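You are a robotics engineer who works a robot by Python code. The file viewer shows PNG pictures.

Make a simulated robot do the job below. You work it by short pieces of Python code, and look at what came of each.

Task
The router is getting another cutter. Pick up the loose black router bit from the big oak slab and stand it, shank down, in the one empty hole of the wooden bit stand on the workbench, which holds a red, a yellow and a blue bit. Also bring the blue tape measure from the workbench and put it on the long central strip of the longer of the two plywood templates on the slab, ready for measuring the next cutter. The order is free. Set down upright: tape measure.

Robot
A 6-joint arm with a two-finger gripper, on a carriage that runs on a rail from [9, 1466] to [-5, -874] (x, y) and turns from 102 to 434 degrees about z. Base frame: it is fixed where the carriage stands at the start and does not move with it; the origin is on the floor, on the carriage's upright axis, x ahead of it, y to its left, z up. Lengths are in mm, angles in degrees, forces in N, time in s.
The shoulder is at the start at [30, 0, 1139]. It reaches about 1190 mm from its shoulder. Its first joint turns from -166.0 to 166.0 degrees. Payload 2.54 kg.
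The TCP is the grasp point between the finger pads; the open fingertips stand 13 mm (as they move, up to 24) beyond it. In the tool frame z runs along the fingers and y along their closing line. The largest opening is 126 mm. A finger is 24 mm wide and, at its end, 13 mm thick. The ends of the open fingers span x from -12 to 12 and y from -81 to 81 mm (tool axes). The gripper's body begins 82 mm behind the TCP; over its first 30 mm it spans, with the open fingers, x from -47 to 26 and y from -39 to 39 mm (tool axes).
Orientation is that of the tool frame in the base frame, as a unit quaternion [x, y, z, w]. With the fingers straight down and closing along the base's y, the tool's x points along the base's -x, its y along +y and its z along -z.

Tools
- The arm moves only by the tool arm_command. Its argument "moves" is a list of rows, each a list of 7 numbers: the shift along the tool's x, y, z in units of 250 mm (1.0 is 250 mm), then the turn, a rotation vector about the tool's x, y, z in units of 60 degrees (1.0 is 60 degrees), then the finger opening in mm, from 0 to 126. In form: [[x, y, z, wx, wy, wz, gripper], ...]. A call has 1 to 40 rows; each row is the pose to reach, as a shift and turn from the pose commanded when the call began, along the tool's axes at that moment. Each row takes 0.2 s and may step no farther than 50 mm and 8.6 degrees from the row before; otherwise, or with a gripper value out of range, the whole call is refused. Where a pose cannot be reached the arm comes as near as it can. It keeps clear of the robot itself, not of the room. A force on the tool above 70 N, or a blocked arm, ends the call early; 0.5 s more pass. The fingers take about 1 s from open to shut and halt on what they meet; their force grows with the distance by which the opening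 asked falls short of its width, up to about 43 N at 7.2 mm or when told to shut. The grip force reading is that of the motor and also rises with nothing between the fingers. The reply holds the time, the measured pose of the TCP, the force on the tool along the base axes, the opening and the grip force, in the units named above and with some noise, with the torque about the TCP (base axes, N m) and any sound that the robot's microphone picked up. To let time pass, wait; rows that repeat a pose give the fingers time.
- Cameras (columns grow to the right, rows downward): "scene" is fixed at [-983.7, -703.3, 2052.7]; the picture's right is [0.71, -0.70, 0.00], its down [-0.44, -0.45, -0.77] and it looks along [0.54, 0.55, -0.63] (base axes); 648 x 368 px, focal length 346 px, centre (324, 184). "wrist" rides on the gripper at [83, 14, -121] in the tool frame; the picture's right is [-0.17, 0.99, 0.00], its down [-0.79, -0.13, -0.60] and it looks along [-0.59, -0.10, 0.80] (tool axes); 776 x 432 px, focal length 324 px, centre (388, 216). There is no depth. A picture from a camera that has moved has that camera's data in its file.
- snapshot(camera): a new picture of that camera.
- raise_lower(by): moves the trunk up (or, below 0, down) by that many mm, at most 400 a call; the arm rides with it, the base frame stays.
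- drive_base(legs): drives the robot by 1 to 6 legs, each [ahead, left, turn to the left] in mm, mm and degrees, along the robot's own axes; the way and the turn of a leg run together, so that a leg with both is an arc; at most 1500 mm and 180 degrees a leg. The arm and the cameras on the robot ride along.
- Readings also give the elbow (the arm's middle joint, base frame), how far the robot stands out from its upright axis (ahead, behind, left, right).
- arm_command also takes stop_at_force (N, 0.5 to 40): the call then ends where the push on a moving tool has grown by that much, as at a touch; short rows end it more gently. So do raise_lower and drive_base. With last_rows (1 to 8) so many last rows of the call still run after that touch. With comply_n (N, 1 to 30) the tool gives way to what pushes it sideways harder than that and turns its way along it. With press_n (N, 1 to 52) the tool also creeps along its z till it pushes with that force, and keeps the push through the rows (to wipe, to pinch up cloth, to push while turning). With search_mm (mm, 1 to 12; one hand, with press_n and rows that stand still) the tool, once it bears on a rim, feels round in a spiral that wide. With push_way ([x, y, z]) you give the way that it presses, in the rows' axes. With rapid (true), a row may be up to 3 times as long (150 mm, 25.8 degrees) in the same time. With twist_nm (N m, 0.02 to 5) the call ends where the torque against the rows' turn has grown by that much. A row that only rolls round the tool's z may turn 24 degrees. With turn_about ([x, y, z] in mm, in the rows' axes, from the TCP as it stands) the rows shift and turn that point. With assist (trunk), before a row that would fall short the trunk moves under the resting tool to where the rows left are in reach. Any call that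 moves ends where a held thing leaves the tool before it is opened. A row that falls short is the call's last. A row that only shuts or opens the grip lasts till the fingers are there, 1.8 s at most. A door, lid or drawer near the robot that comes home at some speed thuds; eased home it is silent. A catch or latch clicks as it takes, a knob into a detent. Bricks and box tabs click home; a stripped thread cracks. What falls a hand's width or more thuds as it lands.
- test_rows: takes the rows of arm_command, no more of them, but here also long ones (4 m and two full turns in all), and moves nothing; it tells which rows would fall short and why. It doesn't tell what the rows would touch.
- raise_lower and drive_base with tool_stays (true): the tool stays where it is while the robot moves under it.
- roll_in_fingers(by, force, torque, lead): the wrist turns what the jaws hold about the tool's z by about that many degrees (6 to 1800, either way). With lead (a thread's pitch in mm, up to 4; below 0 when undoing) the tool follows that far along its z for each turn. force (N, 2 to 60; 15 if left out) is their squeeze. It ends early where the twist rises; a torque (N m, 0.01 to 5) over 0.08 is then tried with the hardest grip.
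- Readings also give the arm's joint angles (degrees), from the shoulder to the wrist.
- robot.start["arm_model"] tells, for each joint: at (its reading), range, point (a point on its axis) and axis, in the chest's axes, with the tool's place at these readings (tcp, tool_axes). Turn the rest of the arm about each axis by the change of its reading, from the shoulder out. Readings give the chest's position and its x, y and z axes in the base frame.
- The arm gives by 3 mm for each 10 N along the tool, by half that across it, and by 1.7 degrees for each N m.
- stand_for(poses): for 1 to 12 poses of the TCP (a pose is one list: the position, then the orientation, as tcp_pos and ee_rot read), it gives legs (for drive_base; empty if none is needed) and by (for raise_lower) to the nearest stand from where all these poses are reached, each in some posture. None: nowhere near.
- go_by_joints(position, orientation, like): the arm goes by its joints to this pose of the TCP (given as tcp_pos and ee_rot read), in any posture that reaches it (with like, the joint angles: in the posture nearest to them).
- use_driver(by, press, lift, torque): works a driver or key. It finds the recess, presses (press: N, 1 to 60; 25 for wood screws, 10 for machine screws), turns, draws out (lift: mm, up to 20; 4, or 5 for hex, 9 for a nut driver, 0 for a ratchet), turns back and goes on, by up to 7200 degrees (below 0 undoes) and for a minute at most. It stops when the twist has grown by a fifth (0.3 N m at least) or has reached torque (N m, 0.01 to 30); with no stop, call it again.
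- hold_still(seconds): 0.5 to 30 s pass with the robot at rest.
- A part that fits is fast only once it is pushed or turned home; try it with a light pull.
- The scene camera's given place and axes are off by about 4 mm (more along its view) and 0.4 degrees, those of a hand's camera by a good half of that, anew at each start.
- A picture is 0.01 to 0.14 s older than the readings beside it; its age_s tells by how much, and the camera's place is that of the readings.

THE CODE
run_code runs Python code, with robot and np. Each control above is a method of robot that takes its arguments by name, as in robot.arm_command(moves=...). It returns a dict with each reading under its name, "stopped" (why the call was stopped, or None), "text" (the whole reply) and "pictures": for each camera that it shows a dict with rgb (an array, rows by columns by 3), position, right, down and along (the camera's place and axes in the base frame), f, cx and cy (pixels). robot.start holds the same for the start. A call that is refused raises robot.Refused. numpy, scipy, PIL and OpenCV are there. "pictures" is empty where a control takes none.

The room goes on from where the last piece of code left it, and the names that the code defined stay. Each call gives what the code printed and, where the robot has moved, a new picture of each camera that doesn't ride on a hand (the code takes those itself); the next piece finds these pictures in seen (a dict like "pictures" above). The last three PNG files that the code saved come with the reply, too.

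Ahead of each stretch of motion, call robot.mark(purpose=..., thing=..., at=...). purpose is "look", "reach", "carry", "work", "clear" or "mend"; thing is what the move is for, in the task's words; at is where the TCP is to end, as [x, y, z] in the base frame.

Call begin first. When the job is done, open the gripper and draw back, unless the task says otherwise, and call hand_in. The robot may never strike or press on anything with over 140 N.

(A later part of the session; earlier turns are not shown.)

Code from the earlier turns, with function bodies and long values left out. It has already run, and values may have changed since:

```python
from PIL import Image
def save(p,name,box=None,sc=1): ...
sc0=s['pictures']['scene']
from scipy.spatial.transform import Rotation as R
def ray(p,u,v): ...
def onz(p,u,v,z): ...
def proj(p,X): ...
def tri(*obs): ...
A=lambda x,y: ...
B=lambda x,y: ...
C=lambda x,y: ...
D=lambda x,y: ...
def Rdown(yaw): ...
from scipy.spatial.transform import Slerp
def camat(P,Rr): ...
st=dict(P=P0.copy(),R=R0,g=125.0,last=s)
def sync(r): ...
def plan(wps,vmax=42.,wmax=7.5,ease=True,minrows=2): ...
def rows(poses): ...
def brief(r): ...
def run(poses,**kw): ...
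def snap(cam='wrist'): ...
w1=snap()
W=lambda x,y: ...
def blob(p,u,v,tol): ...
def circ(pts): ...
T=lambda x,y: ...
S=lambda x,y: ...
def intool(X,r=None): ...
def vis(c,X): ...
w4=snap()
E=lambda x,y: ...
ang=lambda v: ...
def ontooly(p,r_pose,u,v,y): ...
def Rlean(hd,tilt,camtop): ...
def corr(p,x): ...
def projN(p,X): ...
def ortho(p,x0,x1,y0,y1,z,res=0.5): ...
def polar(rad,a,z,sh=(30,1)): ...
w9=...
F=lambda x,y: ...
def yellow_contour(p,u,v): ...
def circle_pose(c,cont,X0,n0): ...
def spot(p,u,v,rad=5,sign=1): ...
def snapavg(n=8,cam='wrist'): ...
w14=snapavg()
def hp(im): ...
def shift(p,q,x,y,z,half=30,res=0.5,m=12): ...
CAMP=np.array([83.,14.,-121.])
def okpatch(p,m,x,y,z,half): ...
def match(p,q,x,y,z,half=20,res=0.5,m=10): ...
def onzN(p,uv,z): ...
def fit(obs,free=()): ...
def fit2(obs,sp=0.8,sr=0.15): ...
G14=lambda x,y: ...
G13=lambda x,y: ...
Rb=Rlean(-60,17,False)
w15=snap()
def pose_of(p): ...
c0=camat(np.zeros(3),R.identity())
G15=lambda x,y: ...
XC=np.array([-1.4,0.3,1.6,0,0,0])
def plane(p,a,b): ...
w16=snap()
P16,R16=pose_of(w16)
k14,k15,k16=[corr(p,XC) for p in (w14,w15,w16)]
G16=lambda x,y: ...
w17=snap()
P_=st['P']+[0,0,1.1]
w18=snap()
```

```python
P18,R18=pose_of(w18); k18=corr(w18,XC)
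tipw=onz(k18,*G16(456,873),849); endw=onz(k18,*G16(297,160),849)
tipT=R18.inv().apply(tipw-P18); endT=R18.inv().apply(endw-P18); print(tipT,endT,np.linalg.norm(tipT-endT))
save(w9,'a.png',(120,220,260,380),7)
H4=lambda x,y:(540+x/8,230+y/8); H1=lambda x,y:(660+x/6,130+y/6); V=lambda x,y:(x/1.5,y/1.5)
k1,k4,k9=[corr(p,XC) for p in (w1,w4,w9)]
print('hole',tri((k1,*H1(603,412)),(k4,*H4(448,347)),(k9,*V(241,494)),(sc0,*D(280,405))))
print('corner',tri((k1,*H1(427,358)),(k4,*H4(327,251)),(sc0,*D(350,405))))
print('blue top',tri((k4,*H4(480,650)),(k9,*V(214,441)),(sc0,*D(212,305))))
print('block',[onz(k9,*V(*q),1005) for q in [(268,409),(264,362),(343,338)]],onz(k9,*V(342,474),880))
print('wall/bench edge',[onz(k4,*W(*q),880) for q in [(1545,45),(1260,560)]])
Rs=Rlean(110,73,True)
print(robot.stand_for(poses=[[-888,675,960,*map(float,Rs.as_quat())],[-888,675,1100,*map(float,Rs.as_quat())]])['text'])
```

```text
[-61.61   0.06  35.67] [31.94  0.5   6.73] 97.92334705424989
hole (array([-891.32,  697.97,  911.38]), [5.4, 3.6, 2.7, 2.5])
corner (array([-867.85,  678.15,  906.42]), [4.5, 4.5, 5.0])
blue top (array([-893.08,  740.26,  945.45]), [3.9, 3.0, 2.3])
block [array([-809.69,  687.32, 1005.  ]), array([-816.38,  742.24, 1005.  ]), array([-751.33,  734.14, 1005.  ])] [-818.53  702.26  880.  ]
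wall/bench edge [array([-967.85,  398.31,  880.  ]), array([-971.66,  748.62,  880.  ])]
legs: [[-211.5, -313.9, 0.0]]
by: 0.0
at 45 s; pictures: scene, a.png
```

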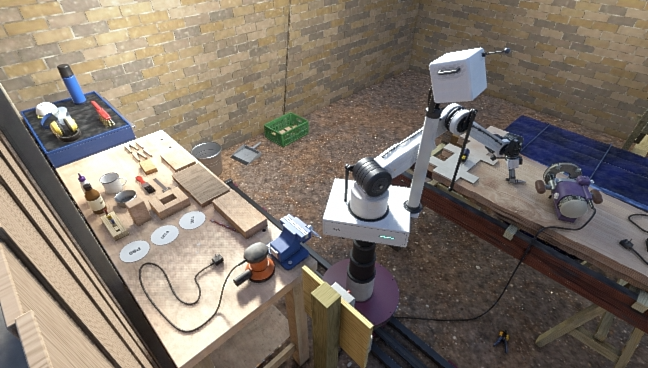

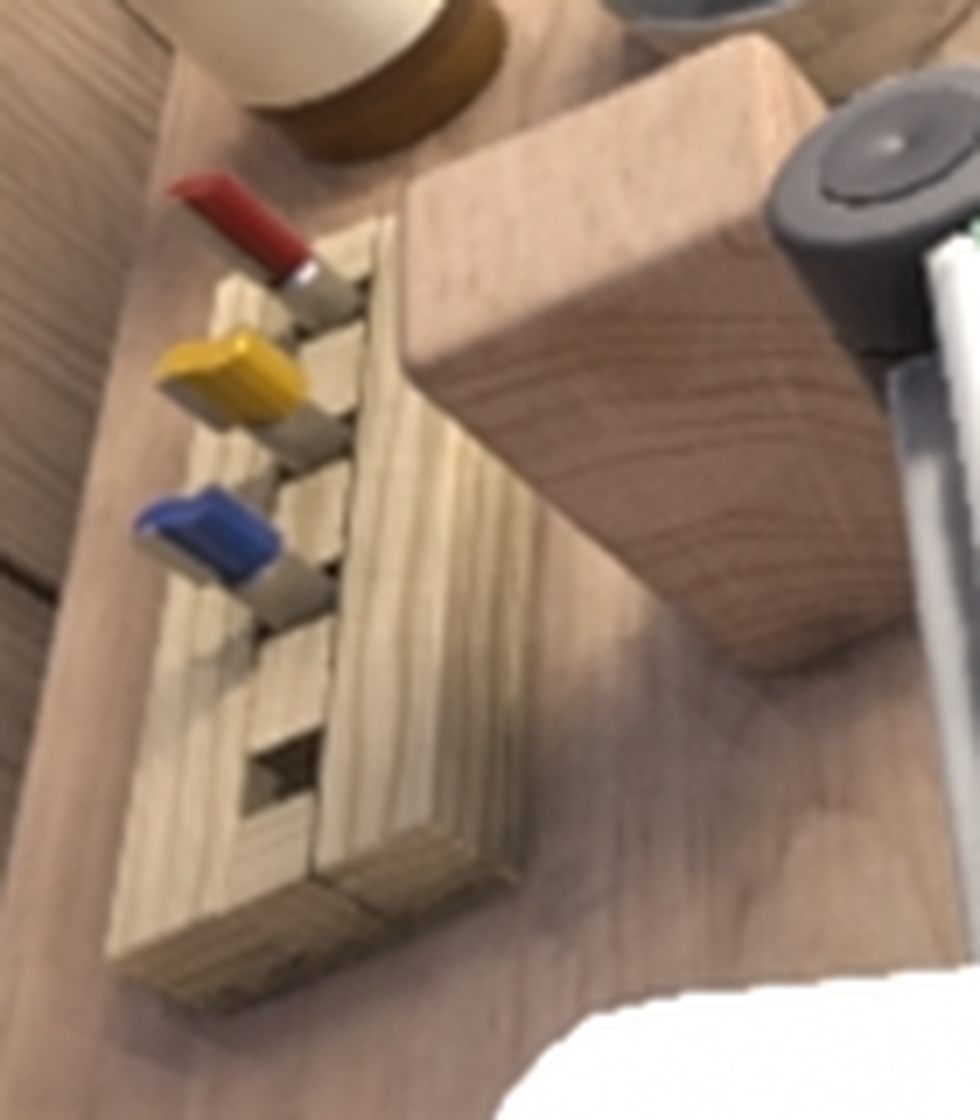

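```python
TURN2=176.0
st['P']=(P18+np.array(st['last']['tcp_pos']))/2
Rz=R.from_euler('z',-TURN2,degrees=True)
Pc=Rz.apply([-835,630-380,1115]); Rc=Rlean(110-TURN2,72.8,True)
sl=Slerp([0,1],R.concatenate([st['R'],Rc]))
pl=plan([(st['P']+[0,3,60],st['R'],0),([826,-300,1030],sl(0.4),0),(Pc,Rc,0)],vmax=30,wmax=7.6)
t=robot.test_rows(moves=rows(pl))['text']; print(len(pl),Pc,t)
for P,Rr,g in pl[::3]: print(P,P+Rr.apply(tipT),P+Rr.apply(CAMP))
if t.startswith('every'):
    robot.mark(purpose='carry',thing='black router bit',at=[-887,682,958])
    r=run(pl); w19=snap(); save(w19,'a.png',None,2)
    a=np.asarray(w18['rgb'])[105:275,330:440];b=np.asarray(w19['rgb'])[105:275,330:440]
    Image.fromarray(np.hstack([a,b]).astype(np.uint8)).resize((1320,1020),Image.LANCZOS).save('b.png')
```

```text
26 [ 850.41 -191.14 1115.  ] every row is in reach
[ 812.27 -360.17  878.62] [ 847.06 -420.25  862.85] [ 766.76 -253.44  969.53]
[ 812.75 -353.5   946.45] [ 852.85 -409.92  929.83] [ 764.14 -247.48 1036.58]
[ 816.85 -335.96  986.46] [ 866.93 -381.7   964.85] [ 761.19 -233.21 1076.31]
[ 822.82 -312.96 1015.43] [ 877.79 -346.74  985.36] [ 761.55 -215.24 1107.2 ]
[ 828.12 -290.85 1040.54] [ 882.1  -313.37  999.95] [ 763.6  -199.07 1136.14]
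[ 833.26 -268.37 1064.08] [ 880.5  -282.18 1012.65] [ 768.39 -182.46 1164.76]
[ 838.62 -244.58 1084.94] [ 874.51 -253.68 1024.14] [ 776.36 -163.49 1191.13]
[ 844.2  -219.44 1102.06] [ 866.01 -228.63 1034.92] [ 787.08 -141.35 1213.26]
[ 849.61 -194.77 1113.73] [ 857.86 -208.34 1044.33] [ 798.82 -117.36 1228.42]
{'stopped': None, 'time_s': 50.6, 'tcp_pos': [853.7, -192.5, 1115.3], 'ee_rot': [0.677, -0.44, 0.495, 0.321], 'force': [0.3, -0.2, -1.6], 'moment': [0.05, 0.02, 0.0], 'opening': 17.3, 'gripper_force': 43.0, 'joint angles': [-148.5, 50.9, 0.0, 124.7, -71.2, 69.1, -96.8], 'robot x, y, heading': [-2.1, -0.7, -146.5]}
at 51 s; pictures: scene, a.png, b.png
```

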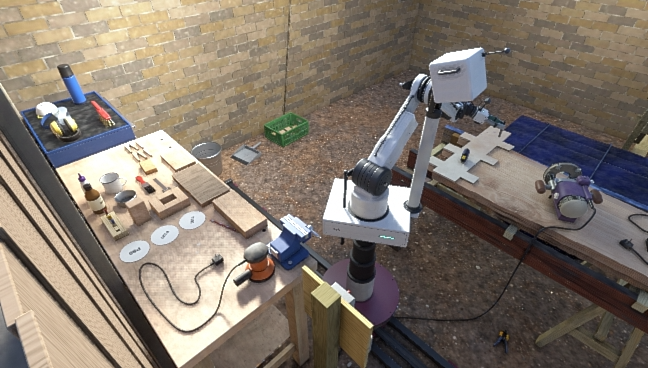

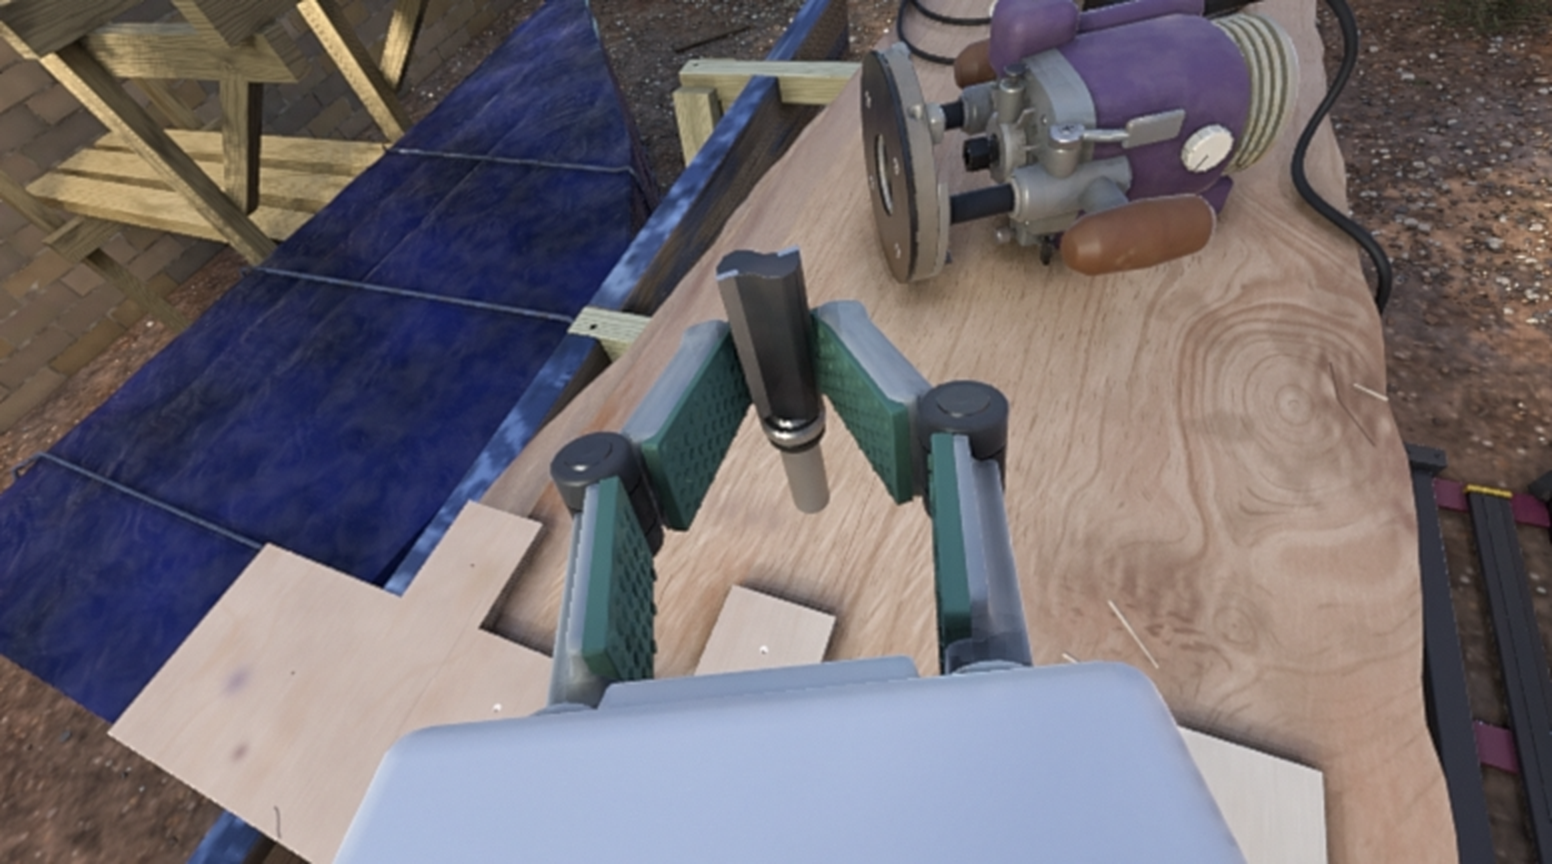

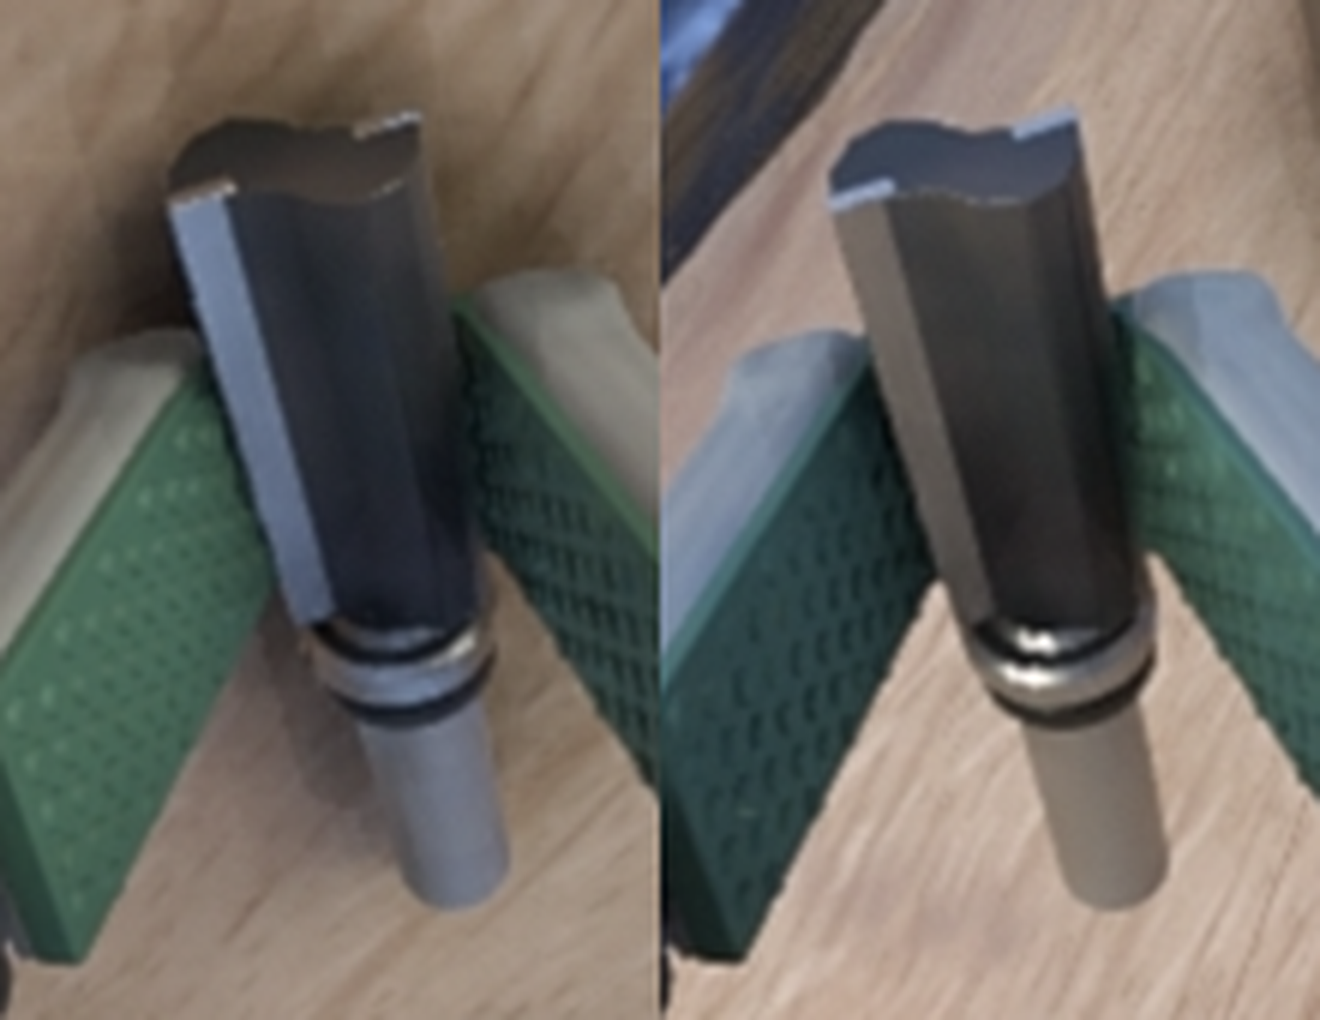

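```python
hd=np.radians(-146.4); dv=np.array([2.3,380.])
leg=[float(dv@[np.cos(hd),np.sin(hd)]),float(dv@[-np.sin(hd),np.cos(hd)]),TURN2]
r=robot.drive_base(legs=[leg]); sync(r); print(leg); print(r['text'])
w20=snap(); save(w20,'a.png',None,2)
```

```text
[-212.20450756610398, -315.2372709065781, 176.0]
time_s: 58.6
tcp_pos: [-848.6, 219.9, 1114.5]
ee_rot: [0.449, 0.67, 0.328, -0.491]
force: [-0.5, 0.2, 0.0]
moment: [-0.02, -0.03, 0.04]
opening: 17.3
gripper_force: 42.7
joint angles: [-148.5, 50.8, 0.0, 124.7, -71.1, 69.1, -96.8]
elbow: [-320.8, 15.2, 1420.7]
trunk travel left (down, up): [-359.0, 131.0]
robot x, y, heading: [2.8, 0.3, 32.2]
stands out: [1018.0, 703.0, 1499.0, 1005.0]
chest position: [0.4, 3.3, 1139.4]
chest axes: [[0.8475, 0.5308, -0.0001], [-0.5308, 0.8475, 0.0001], [0.0002, 0.0, 1.0]]
cut short: leg 1
at 59 s; pictures: scene, a.png
```

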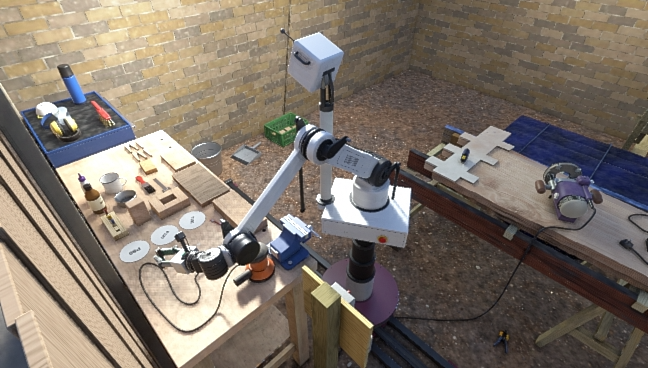

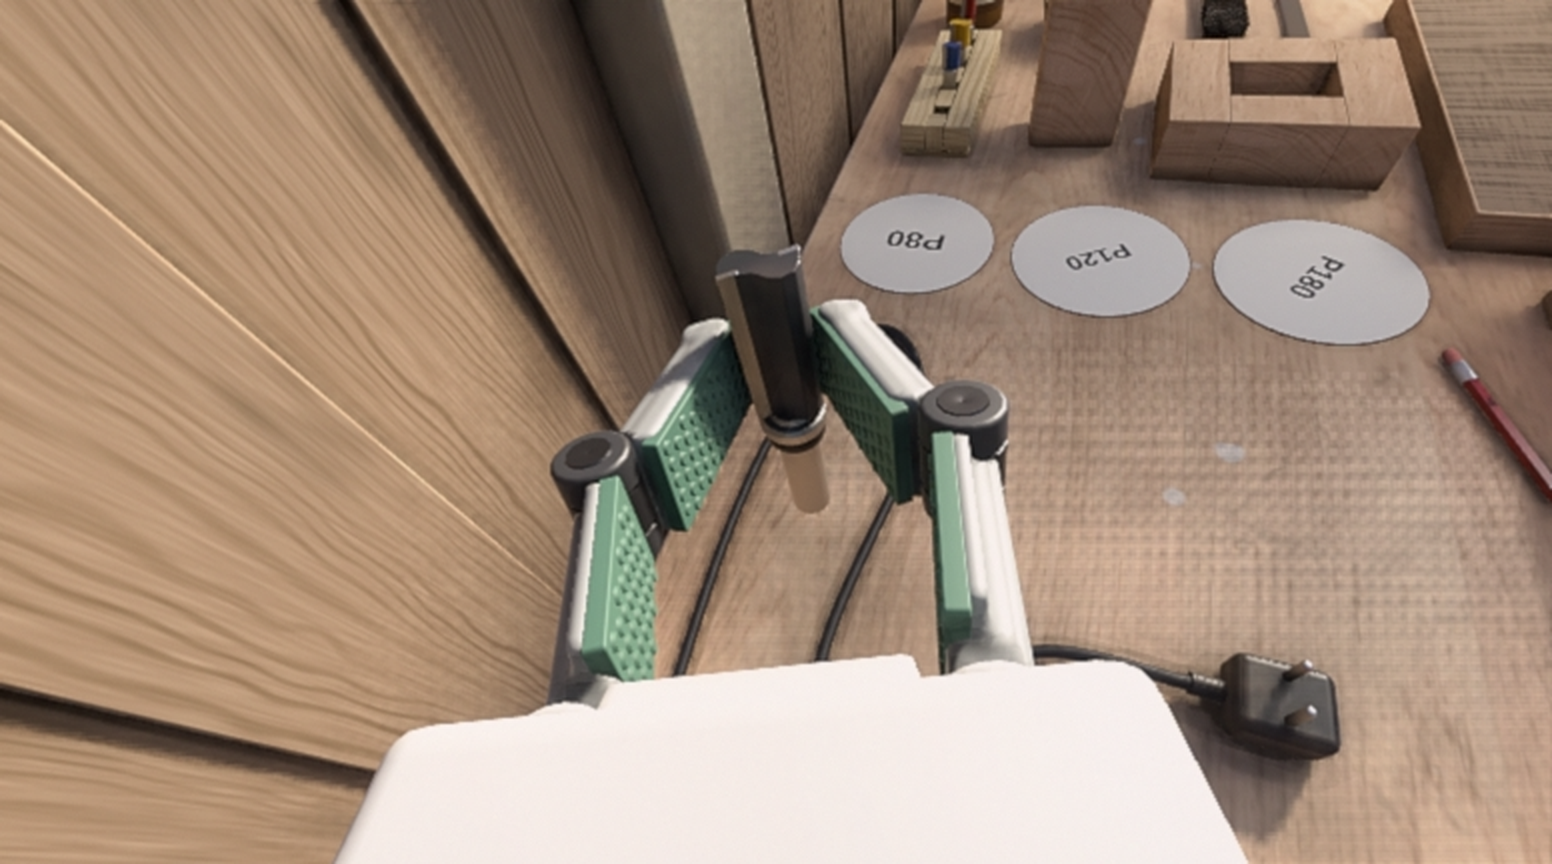

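```python
hd=np.radians(32.1); dv=np.array([2.45,410.])
leg=[float(dv@[np.cos(hd),np.sin(hd)]),float(dv@[-np.sin(hd),np.cos(hd)]),0]
robot.mark(purpose='carry',thing='black router bit',at=[-887,682,958])
r=robot.drive_base(legs=[leg]); sync(r); print(r['text'])
w21=snap(); save(w21,'a.png',None,2); save(snap('scene'),'b.png',(80,160,200,270),9); print(pose_of(w21)[0])
```

```text
time_s: 61.4
tcp_pos: [-844.3, 638.5, 1114.8]
ee_rot: [0.448, 0.671, 0.327, -0.492]
force: [-0.6, 0.3, -1.7]
moment: [-0.03, -0.01, -0.01]
opening: 17.3
gripper_force: 42.8
joint angles: [-148.5, 50.8, 0.0, 124.7, -71.1, 69.1, -96.8]
elbow: [-318.2, 435.6, 1423.9]
trunk travel left (down, up): [-359.0, 131.0]
robot x, y, heading: [4.4, 423.9, 32.0]
stands out: [793.0, 928.0, 1145.0, 1359.0]
chest position: [2.4, 423.7, 1139.1]
chest axes: [[0.8475, 0.5308, 0.0002], [-0.5308, 0.8475, -0.0003], [-0.0003, 0.0001, 1.0]]
[-845.75  638.69 1115.42]
at 61 s; pictures: scene, a.png, b.png
```

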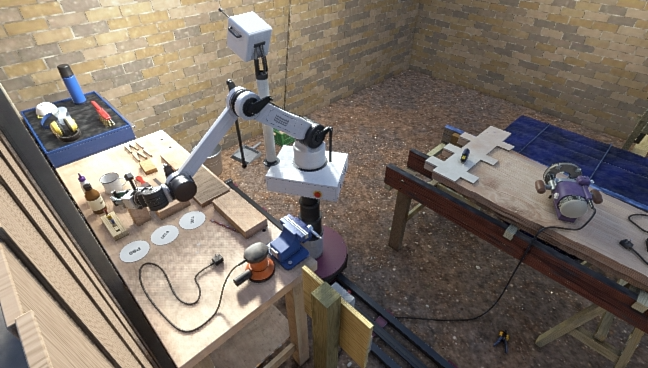

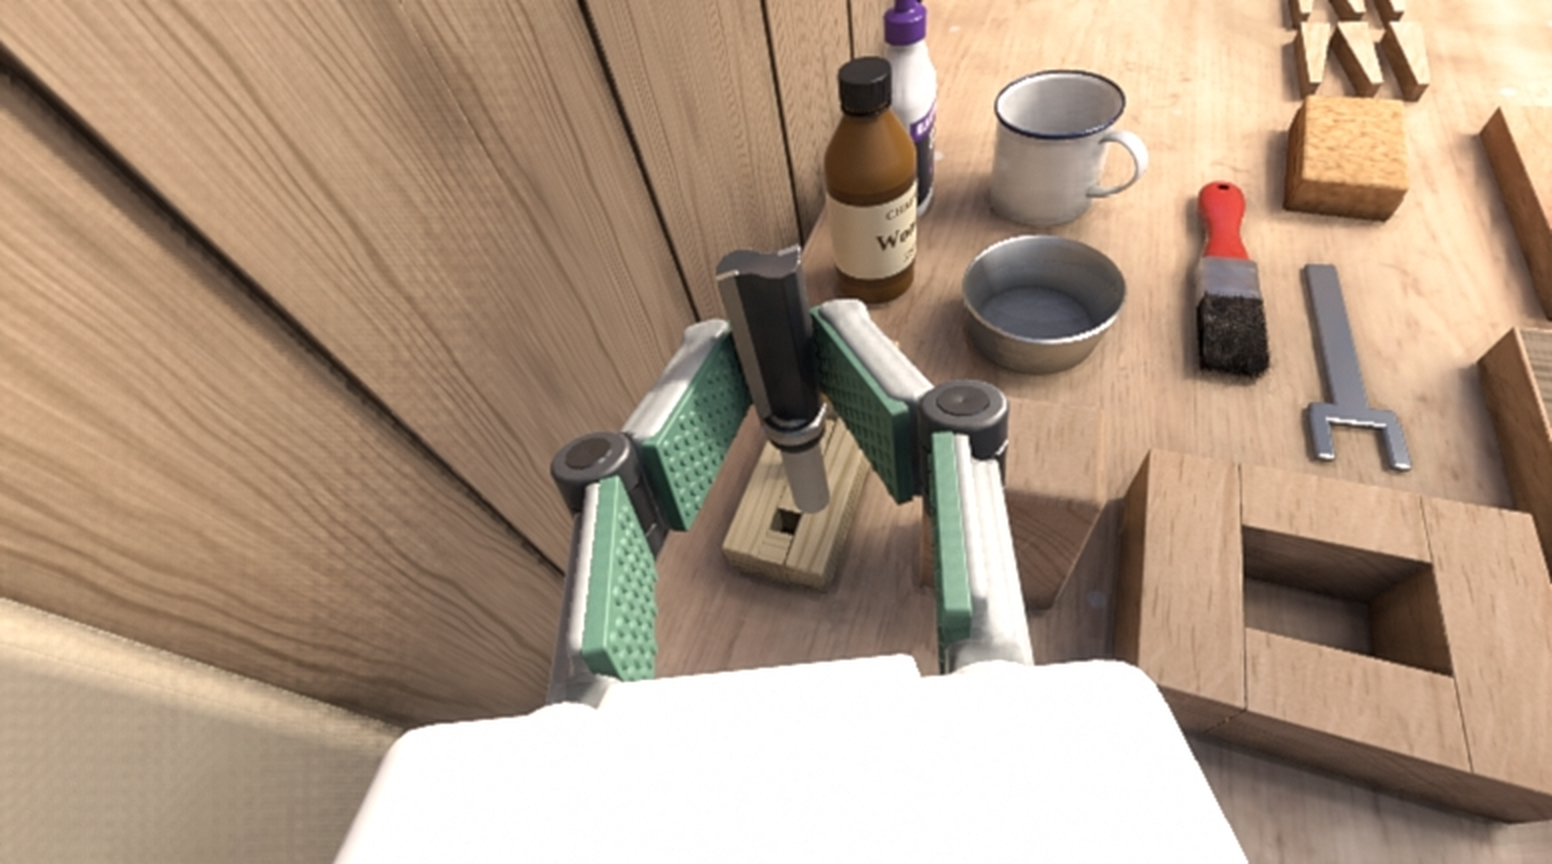

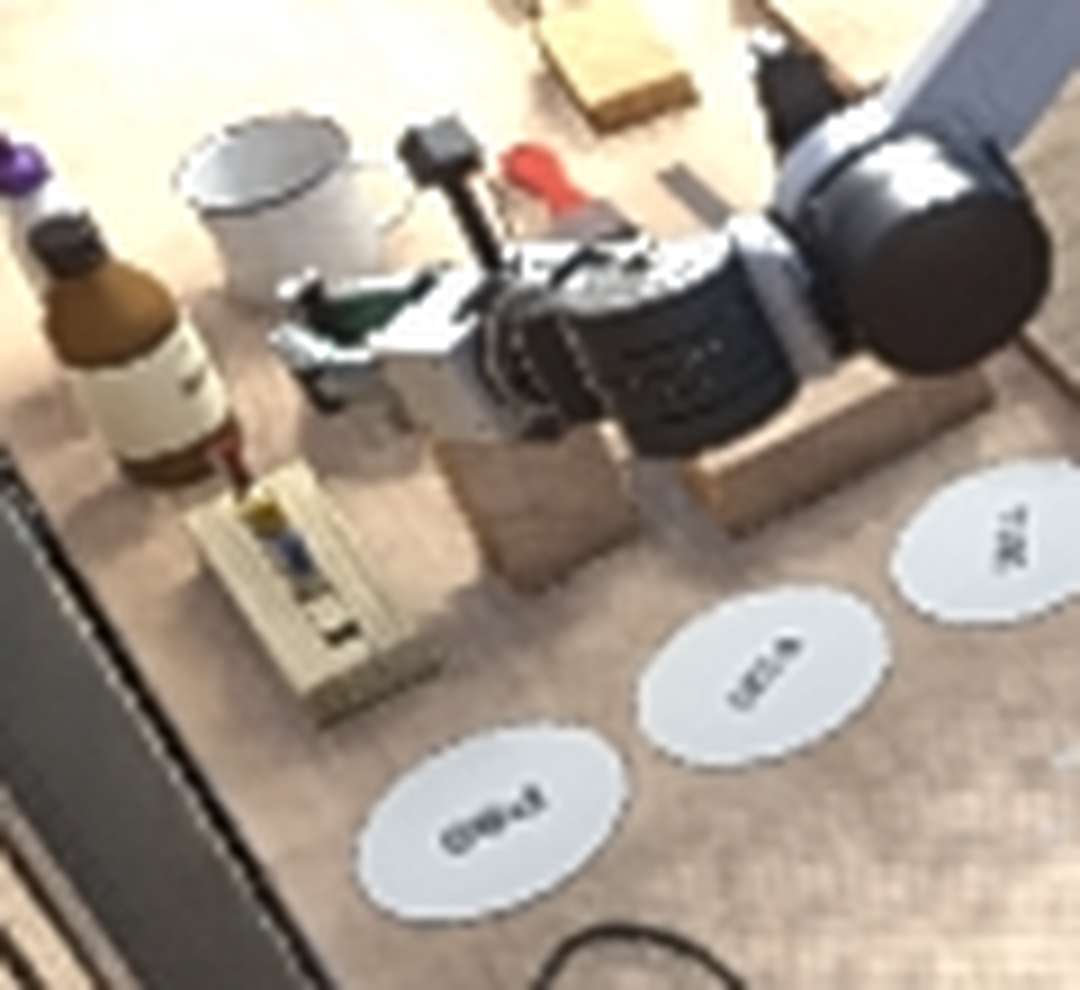

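```python
k20,k21=corr(w20,XC),corr(w21,XC)
N9=lambda x,y:(120+x/7,220+y/7)
hole,e=tri((k1,*H1(603,412)),(k4,*H4(448,347)),(k9,*N9(282,772)),(k20,*W(942,109)),(k21,*W(786,522))); print(hole,e)
print(tri((k20,*W(942,109)),(k21,*W(786,522))),tri((k9,*N9(282,772)),(k21,*W(786,522))),onz(k21,*W(786,522),912))
print('hole corners',[onz(k9,*N9(*q),912) for q in [(250,753),(322,727),(315,788),(243,818)]])
print('stand corners',[onz(k21,*W(*q),912) for q in [(722,547),(825,577)]],[onz(k21,*W(*q),880) for q in [(730,566),(824,592)]])
save(w21,'a.png',(350,200,450,310),10)
```

```text
[-900.31  707.57  902.55] [4.5, 4.7, 1.6, 4.0, 1.8]
(array([-900.29,  705.42,  908.31]), [0.0, 0.0]) (array([-903.04,  711.22,  897.34]), [1.1, 1.1]) [-899.19  703.77  912.  ]
hole corners [array([-898.22,  707.03,  912.  ]), array([-884.79,  706.02,  912.  ]), array([-884.9 ,  692.88,  912.  ]), array([-897.95,  693.02,  912.  ])]
stand corners [array([-928.61,  680.16,  912.  ]), array([-868.94,  678.88,  912.  ])] [array([-932.15,  682.07,  880.  ]), array([-873.81,  682.07,  880.  ])]
at 61 s; pictures: a.png
```

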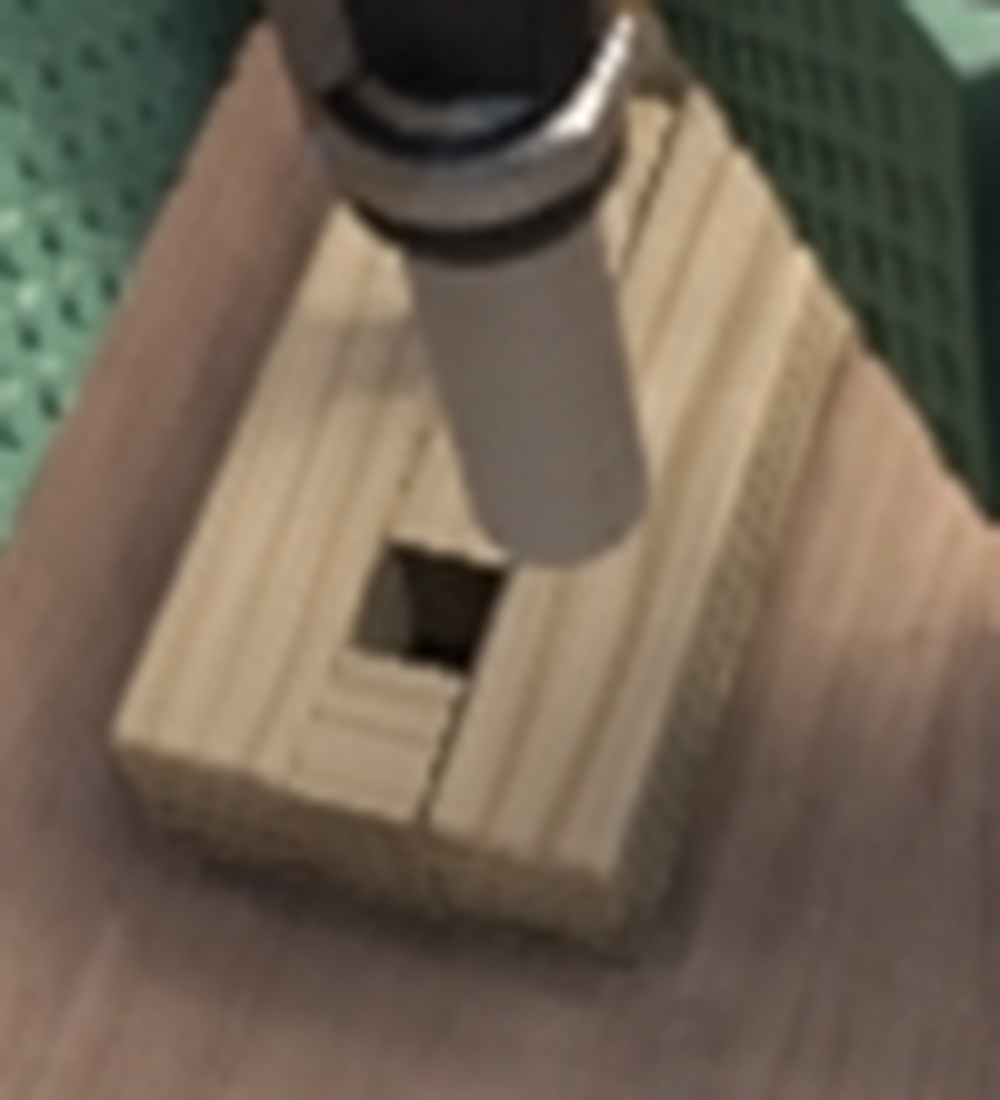

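```python
P21,R21=pose_of(w21)
st['P']=(P21+np.array(st['last']['tcp_pos']))/2; st['R']=R21
zt=R21.apply([0,0,1]); hdg=ang(zt); axT=(tipT-endT)/np.linalg.norm(tipT-endT)
print(hdg,R21.apply(axT),axT)
Rs=Rlean(hdg,72.9,True)
Ph=np.array([-899.5,704,930])-Rs.apply(tipT)
pl=plan([(Ph,Rs,0)],vmax=26)
t=robot.test_rows(moves=rows(pl+[(Ph-[0,0,55],Rs,0)]))['text']; print(Ph,t)
if t.startswith('every'):
    r=run(pl); w22=snap(); save(w22,'a.png',None,2); save(w22,'b.png',(350,200,450,310),10); print(pose_of(w22)[0])
```

```text
112.5 [-0.   -0.01 -1.  ] [-0.96 -0.    0.3 ]
[-893.44  689.21  999.37] every row is in reach
{'stopped': None, 'time_s': 63.2, 'tcp_pos': [-893.1, 689.7, 999.3], 'ee_rot': [0.448, 0.667, 0.33, -0.495], 'force': [-0.4, 0.6, -1.1], 'moment': [-0.03, -0.03, 0.0], 'opening': 17.3, 'gripper_force': 43.0, 'joint angles': [-145.1, 66.0, 0.0, 127.7, -71.3, 65.8, -97.6], 'robot x, y, heading': [4.4, 424.4, 32.0]}
[-892.46  689.49  997.89]
at 63 s; pictures: scene, a.png, b.png
```

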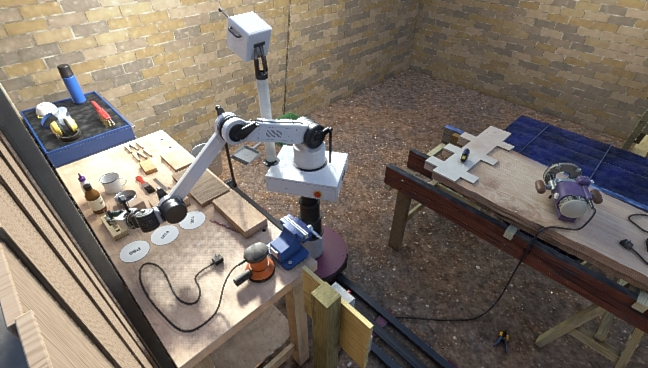

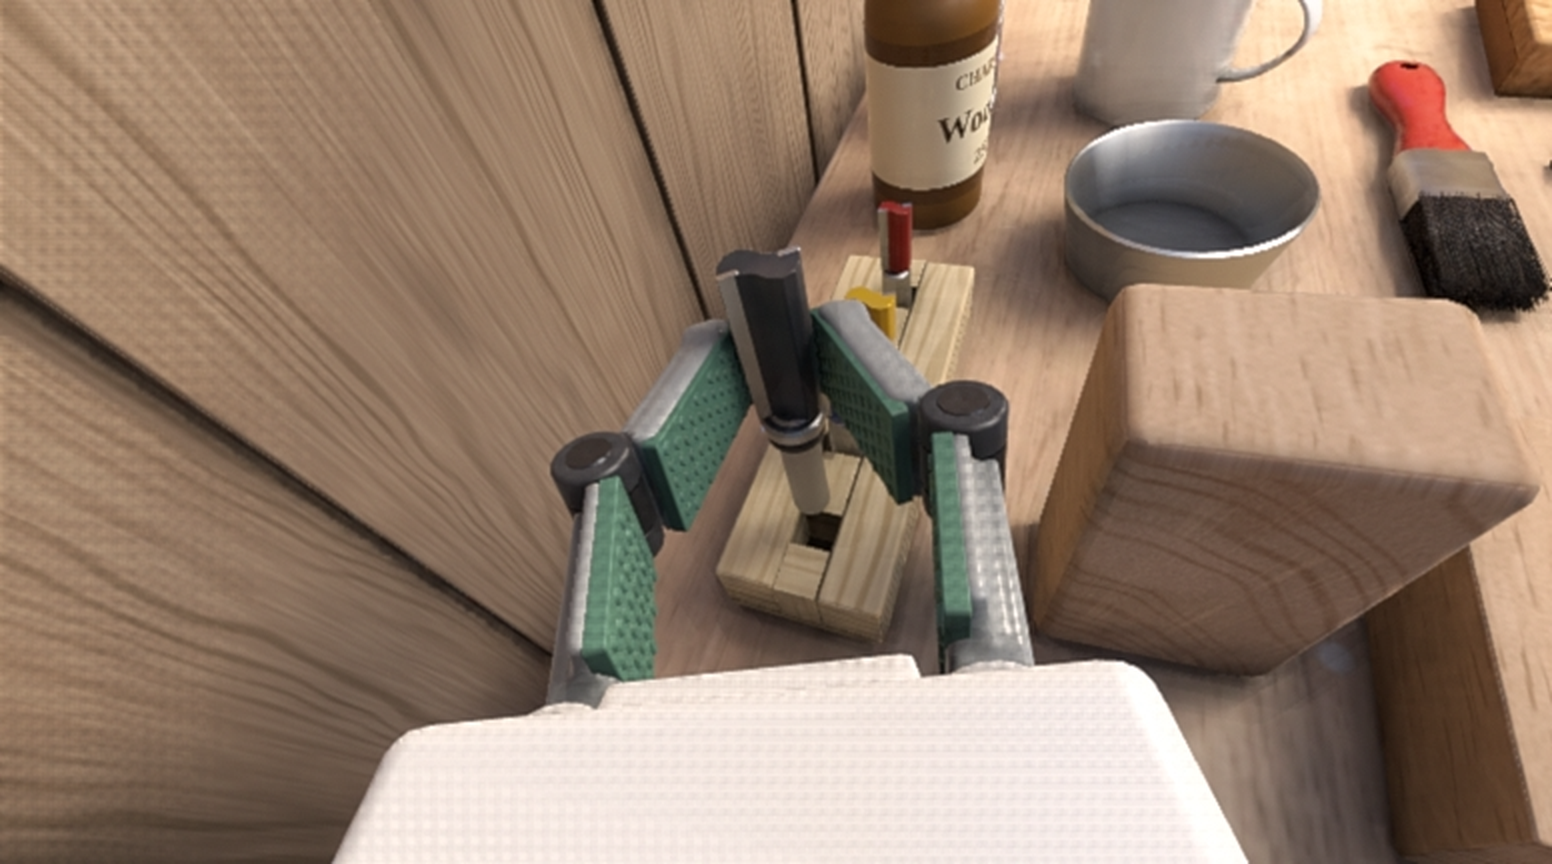

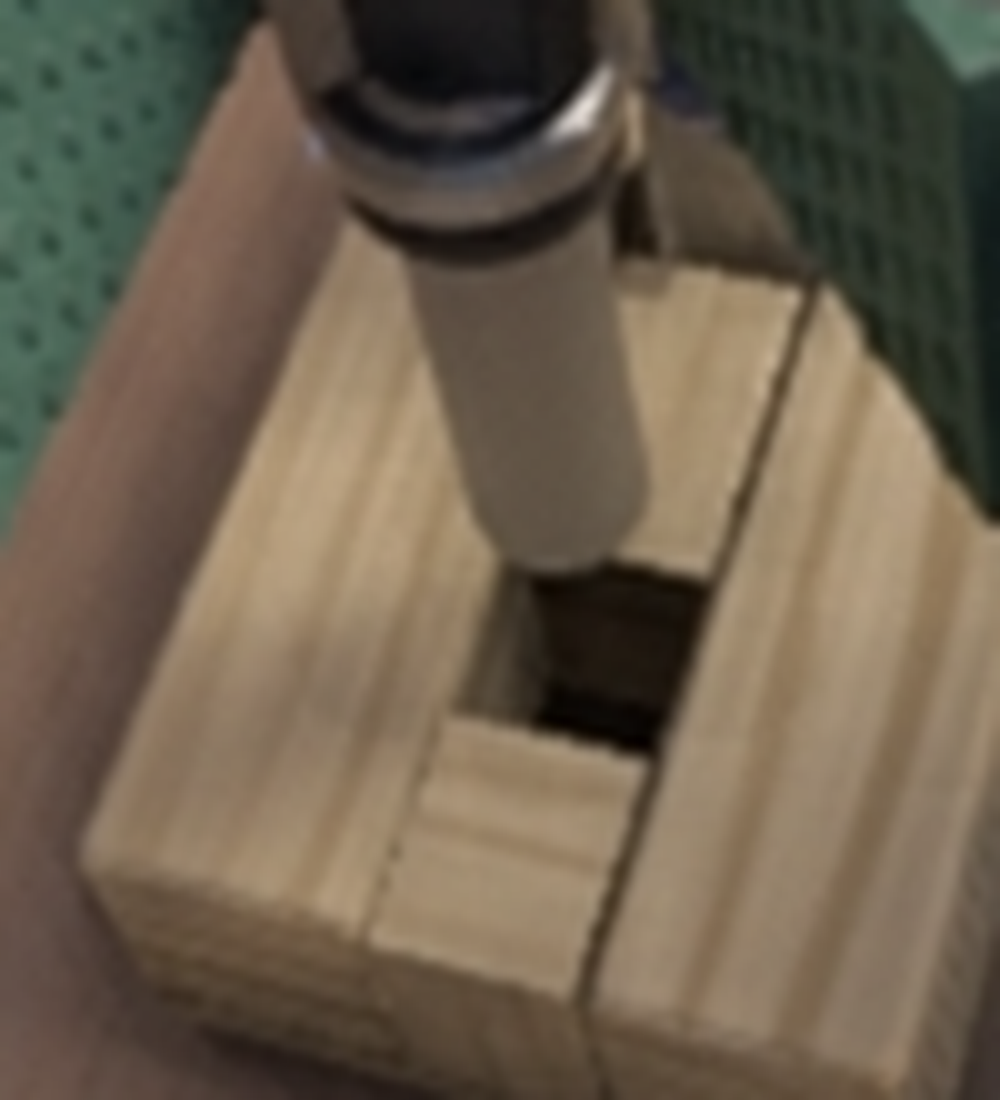

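```python
Z=lambda x,y:(350+x/10,200+y/10)
k22=corr(w22,XC); P22,R22=pose_of(w22)
print(np.degrees((R22*Rs.inv()).as_rotvec()),np.degrees((R22*R21.inv()).as_rotvec()))
f21=[(113,740),(612,872),(418,822),(348,648),(470,677),(512,560)]
f22=[(80,857),(905,1090),(585,1005),(447,713),(655,757),(716,580)]
for a,b in zip(f21,f22): print(tri((k21,*Z(*a)),(k22,*Z(*b))))
for z in (905,910,915,920):
    A_=np.array([onz(k21,*Z(*a),z) for a in f21]);B_=np.array([onz(k22,*Z(*a),z) for a in f22])
    print(z,'width',np.linalg.norm(A_[0]-A_[1]),np.linalg.norm(B_[0]-B_[1]),'mean diff',(A_-B_).mean(0))
hc=[(447,713),(655,757),(716,580),(512,540)]
for z in (908,912,916):
    Q=np.array([onz(k22,*Z(*a),z) for a in hc]); print(z,Q[:,:2].ravel(),'centre',Q.mean(0),'sides',np.linalg.norm(Q[0]-Q[1]),np.linalg.norm(Q[1]-Q[2]))
print('tip',P22+R22.apply(tipT), proj(corr(c0,XC),tipT), 'shank dia',np.linalg.norm(np.array(Z(472,515))-Z(650,485))*((tipT-corr(c0,XC)['position'])@c0['along'])/324.5)
Tp=onz(k22,*W(882,618),912); o,d=ray(k22,*W(880,641)); t=((Tp-o)[:2]@d[:2])/(d[:2]@d[:2]); print('edge',Tp,o+t*d)
print('bench by spot',tri((k21,*W(1095,599)),(k22,*W(1335,657))),tri((k20,*W(1139,141)),(k22,*W(1335,657))))
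```

```text
[ 0.1   0.19 -0.06] [ 0.55  0.37 -0.1 ]
(array([-919.49,  672.16,  931.81]), [0.5, 0.5])
(array([-868.72,  675.91,  921.25]), [0.5, 0.5])
(array([-885.06,  670.06,  937.02]), [0.3, 0.3])
(array([-903.39,  692.33,  921.16]), [0.7, 0.7])
(array([-888.89,  691.75,  923.37]), [0.5, 0.5])
(array([-890.81,  709.26,  915.52]), [1.0, 1.0])
905 width 58.6458560811051 58.986053655840465 mean diff [-1.31  1.45  0.  ]
910 width 57.74323617937702 57.556276652084755 mean diff [-1.04  1.39  0.  ]
915 width 56.84061627764895 56.12649964832893 mean diff [-0.77  1.33  0.  ]
920 width 55.93799637592086 54.6967226445731 mean diff [-0.5   1.27  0.  ]
908 [-907.3   697.21 -892.34  697.8  -892.09  711.93 -907.16  711.38] centre [-899.72  704.58  908.  ] sides 14.97718227442594 14.136528967223212
912 [-906.1   695.5  -891.43  696.08 -891.18  709.93 -905.96  709.39] centre [-898.67  702.72  912.  ] sides 14.682467689504406 13.858356398413585
916 [-904.89  693.79 -890.52  694.36 -890.28  707.93 -904.75  707.41] centre [-897.61  700.87  916.  ] sides 14.387753104582762 13.580183829603959
tip [-898.74  704.4   928.56] [406.   250.49] shank dia 11.715638010396473
edge [-869.67  678.66  912.  ] [-870.94  678.2   890.36]
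bench by spot (array([-736.07,  716.73,  880.73]), [0.5, 0.5]) (array([-735.72,  716.82,  879.18]), [0.3, 0.3])
at 63 s; pictures: none, as the robot has not moved
```

```python
P_=st['P']+[-0.6,-0.5,-15]
r=run(plan([(P_,Rs,0)],vmax=6))
w23=snap(); save(w23,'a.png',(350,200,450,310),10); save(w23,'b.png',(340,220,480,340),8)
P23,R23=pose_of(w23); k23=corr(w23,XC); print(P23,st['P'],P23+R23.apply(tipT))
```

```text
{'stopped': None, 'time_s': 64.1, 'tcp_pos': [-893.1, 688.7, 984.2], 'ee_rot': [0.447, 0.668, 0.329, -0.496], 'force': [-0.7, 0.4, 1.0], 'moment': [-0.03, -0.03, -0.01], 'opening': 17.3, 'gripper_force': 42.5, 'joint angles': [-145.1, 67.5, 0.0, 128.4, -71.3, 65.8, -97.6], 'robot x, y, heading': [4.4, 424.4, 32.0]}
[-895.18  689.53  983.14] [-894.04  688.71  984.37] [-901.62  704.31  913.8 ]
at 64 s; pictures: scene, a.png, b.png
```

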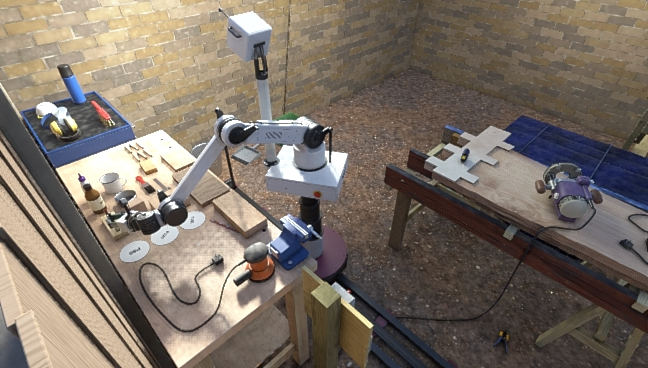

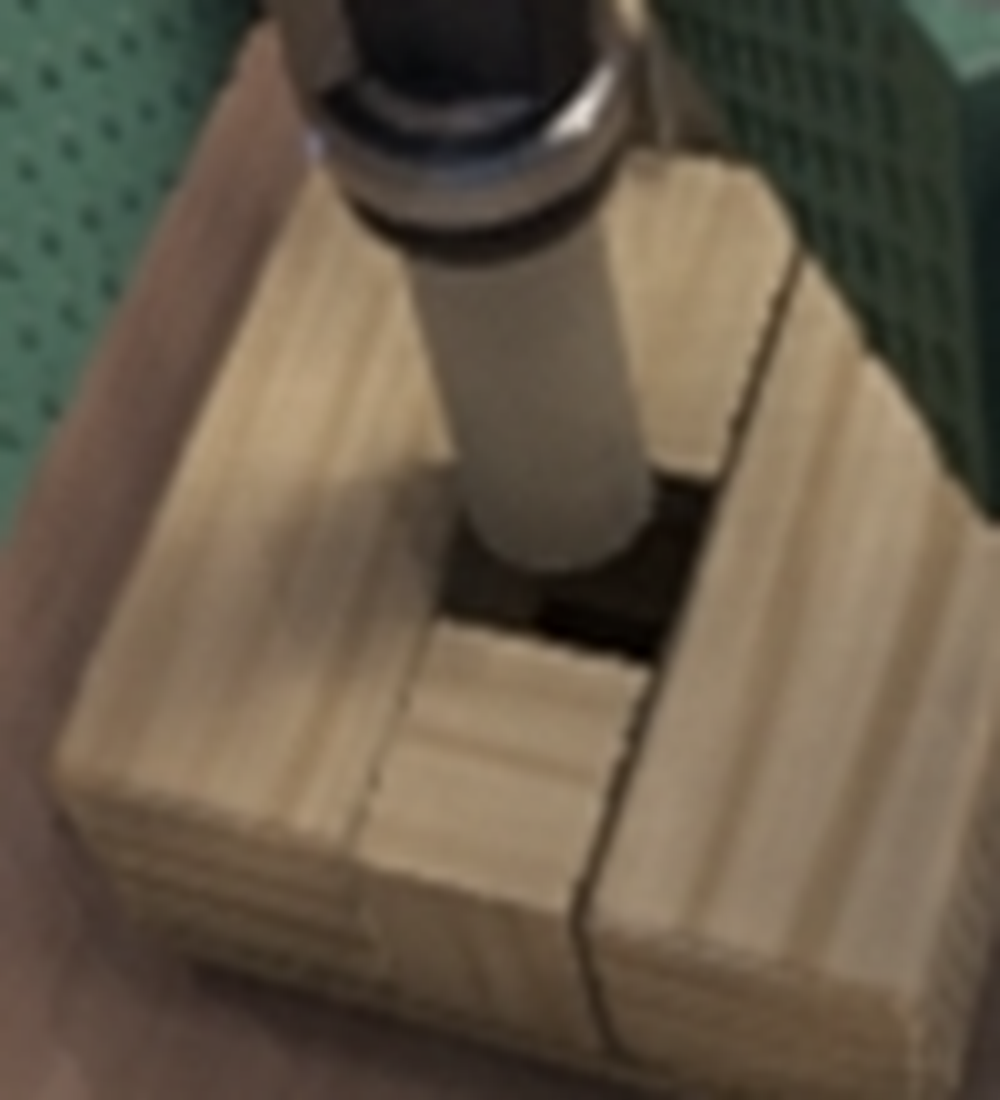

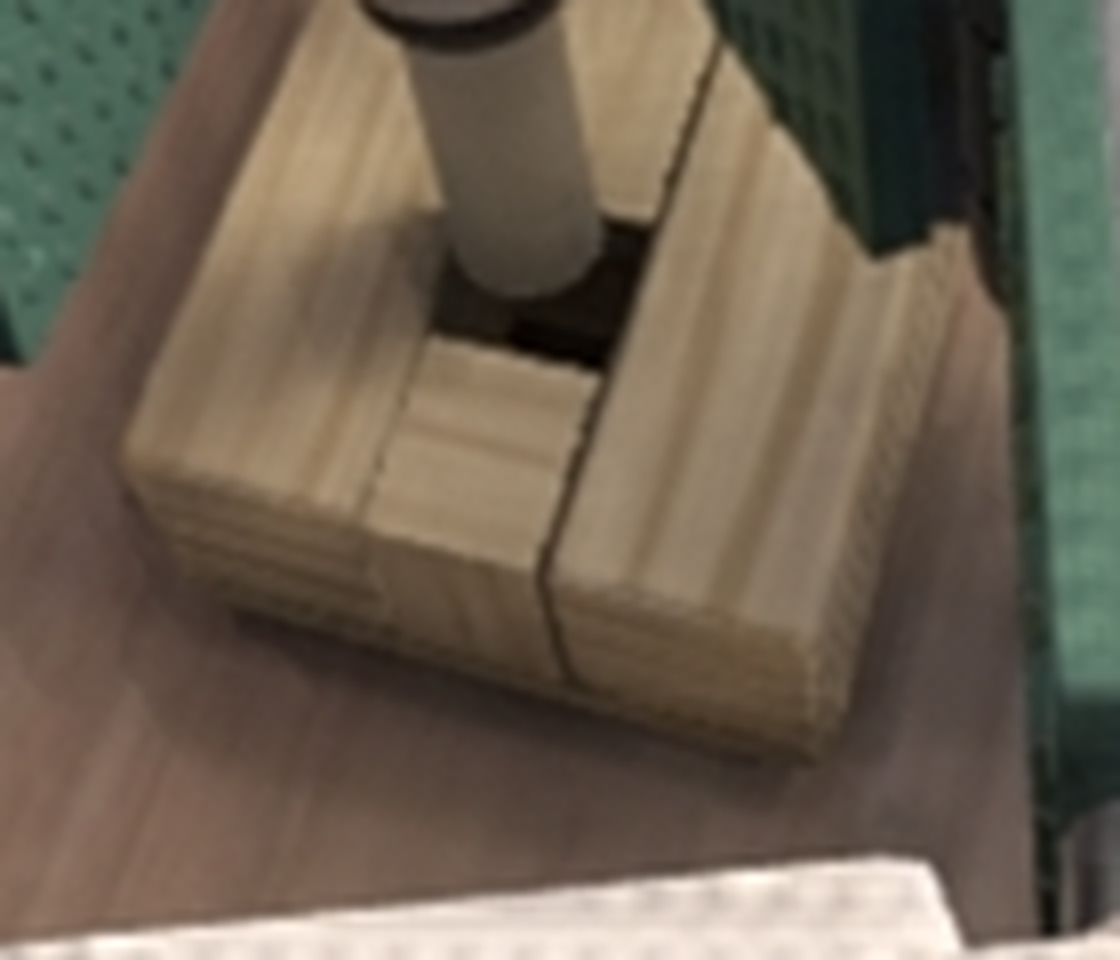

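```python
Y=lambda x,y:(340+x/8,220+y/8)
kk=corr(camat(st['P'],Rs),XC); tp=st['P']+Rs.apply(tipT)
# tip circle centre from its outline
outl=[(470,520),(490,552),(520,569),(555,572),(595,562),(630,540),(652,505)]
Q=np.array([onz(kk,*Z(*a),tp[2]) for a in outl]); print('tip circle',circ(Q),tp)
tc=circ(Q)[0]
for gap in (2,4,6,8):
    z=tp[2]-gap
    a,b,c=[onz(kk,*Z(*q),z) for q in [(438,615),(655,662),(722,479)]]
    print(gap,'hole centre - tip',((a+c)/2)[:2]-tc,'sides',np.linalg.norm(a-b),np.linalg.norm(b-c),'stand width',np.linalg.norm(onz(kk,*Y(120,458),z)-onz(kk,*Y(815,640),z)))
Tp=onz(kk,*Y(545,578),910)
for q in [(573,680),(578,705)]:
    o,d=ray(kk,*Y(*q)); t=((Tp-o)[:2]@d[:2])/(d[:2]@d[:2]); print(Tp,o+t*d)
```

```text
tip circle (array([-900.61,  704.71]), np.float64(12.463781839941328)) [-900.1  703.5  915. ]
2 hole centre - tip [ 2.2  -2.79] sides 14.53370729235864 13.827291619658771 stand width 56.39077863495548
4 hole centre - tip [ 1.66 -1.8 ] sides 14.690783420783013 13.976733010662528 stand width 57.000233952076854
6 hole centre - tip [ 1.11 -0.8 ] sides 14.84785954920739 14.126174401666177 stand width 57.60968926919834
8 hole centre - tip [0.57 0.19] sides 15.004935677631764 14.275615792669933 stand width 58.219144586319715
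[-891.32  678.47  910.  ] [-891.35  678.45  888.39]
[-891.32  678.47  910.  ] [-891.49  678.36  882.62]
at 64 s; pictures: none, as the robot has not moved
```

```python
P_=st['P']+[0.9,-0.4,0]; Pin0=P_.copy()
robot.mark(purpose='carry',thing='black router bit',at=[float(v) for v in P_-[0,0,29]])
ds=[1.5,3,4.5,6,7.3,8.6,10,11.5,13.5,16,18.5,21,23.3,25.3,26.8,28.1,29.3,30.5,31.7]
r=run([(P_-[0,0,d],Rs,0) for d in ds],stop_at_force=3)
w24=snap(); save(w24,'a.png',(340,160,480,310),7); print(pose_of(w24)[0])
```

```text
time_s: 65.1
tcp_pos: [-893.5, 689.3, 985.0]
ee_rot: [0.448, 0.667, 0.329, -0.496]
force: [-0.4, -0.6, 1.0]
moment: [0.0, 0.05, 0.02]
opening: 17.3
gripper_force: 42.8
joint angles: [-145.1, 67.4, 0.0, 128.5, -71.4, 65.8, -97.6]
elbow: [-383.8, 459.5, 1307.5]
joints allow a turn about the tool's z of: [270.0, -70.0]
trunk travel left (down, up): [-359.0, 131.0]
robot x, y, heading: [4.4, 424.4, 32.0]
stands out: [792.0, 929.0, 1145.0, 1359.0]
chest position: [2.8, 424.1, 1139.0]
chest axes: [[0.8475, 0.5308, 0.0], [-0.5308, 0.8475, 0.0], [0.0, 0.0, 1.0]]
stopped in row 3: the force on the tool changed by as much as was asked; the commanded pose now lies on the row's line, as far along as the tool got
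[-894.63  689.76  983.37]
at 65 s; pictures: scene, a.png
```

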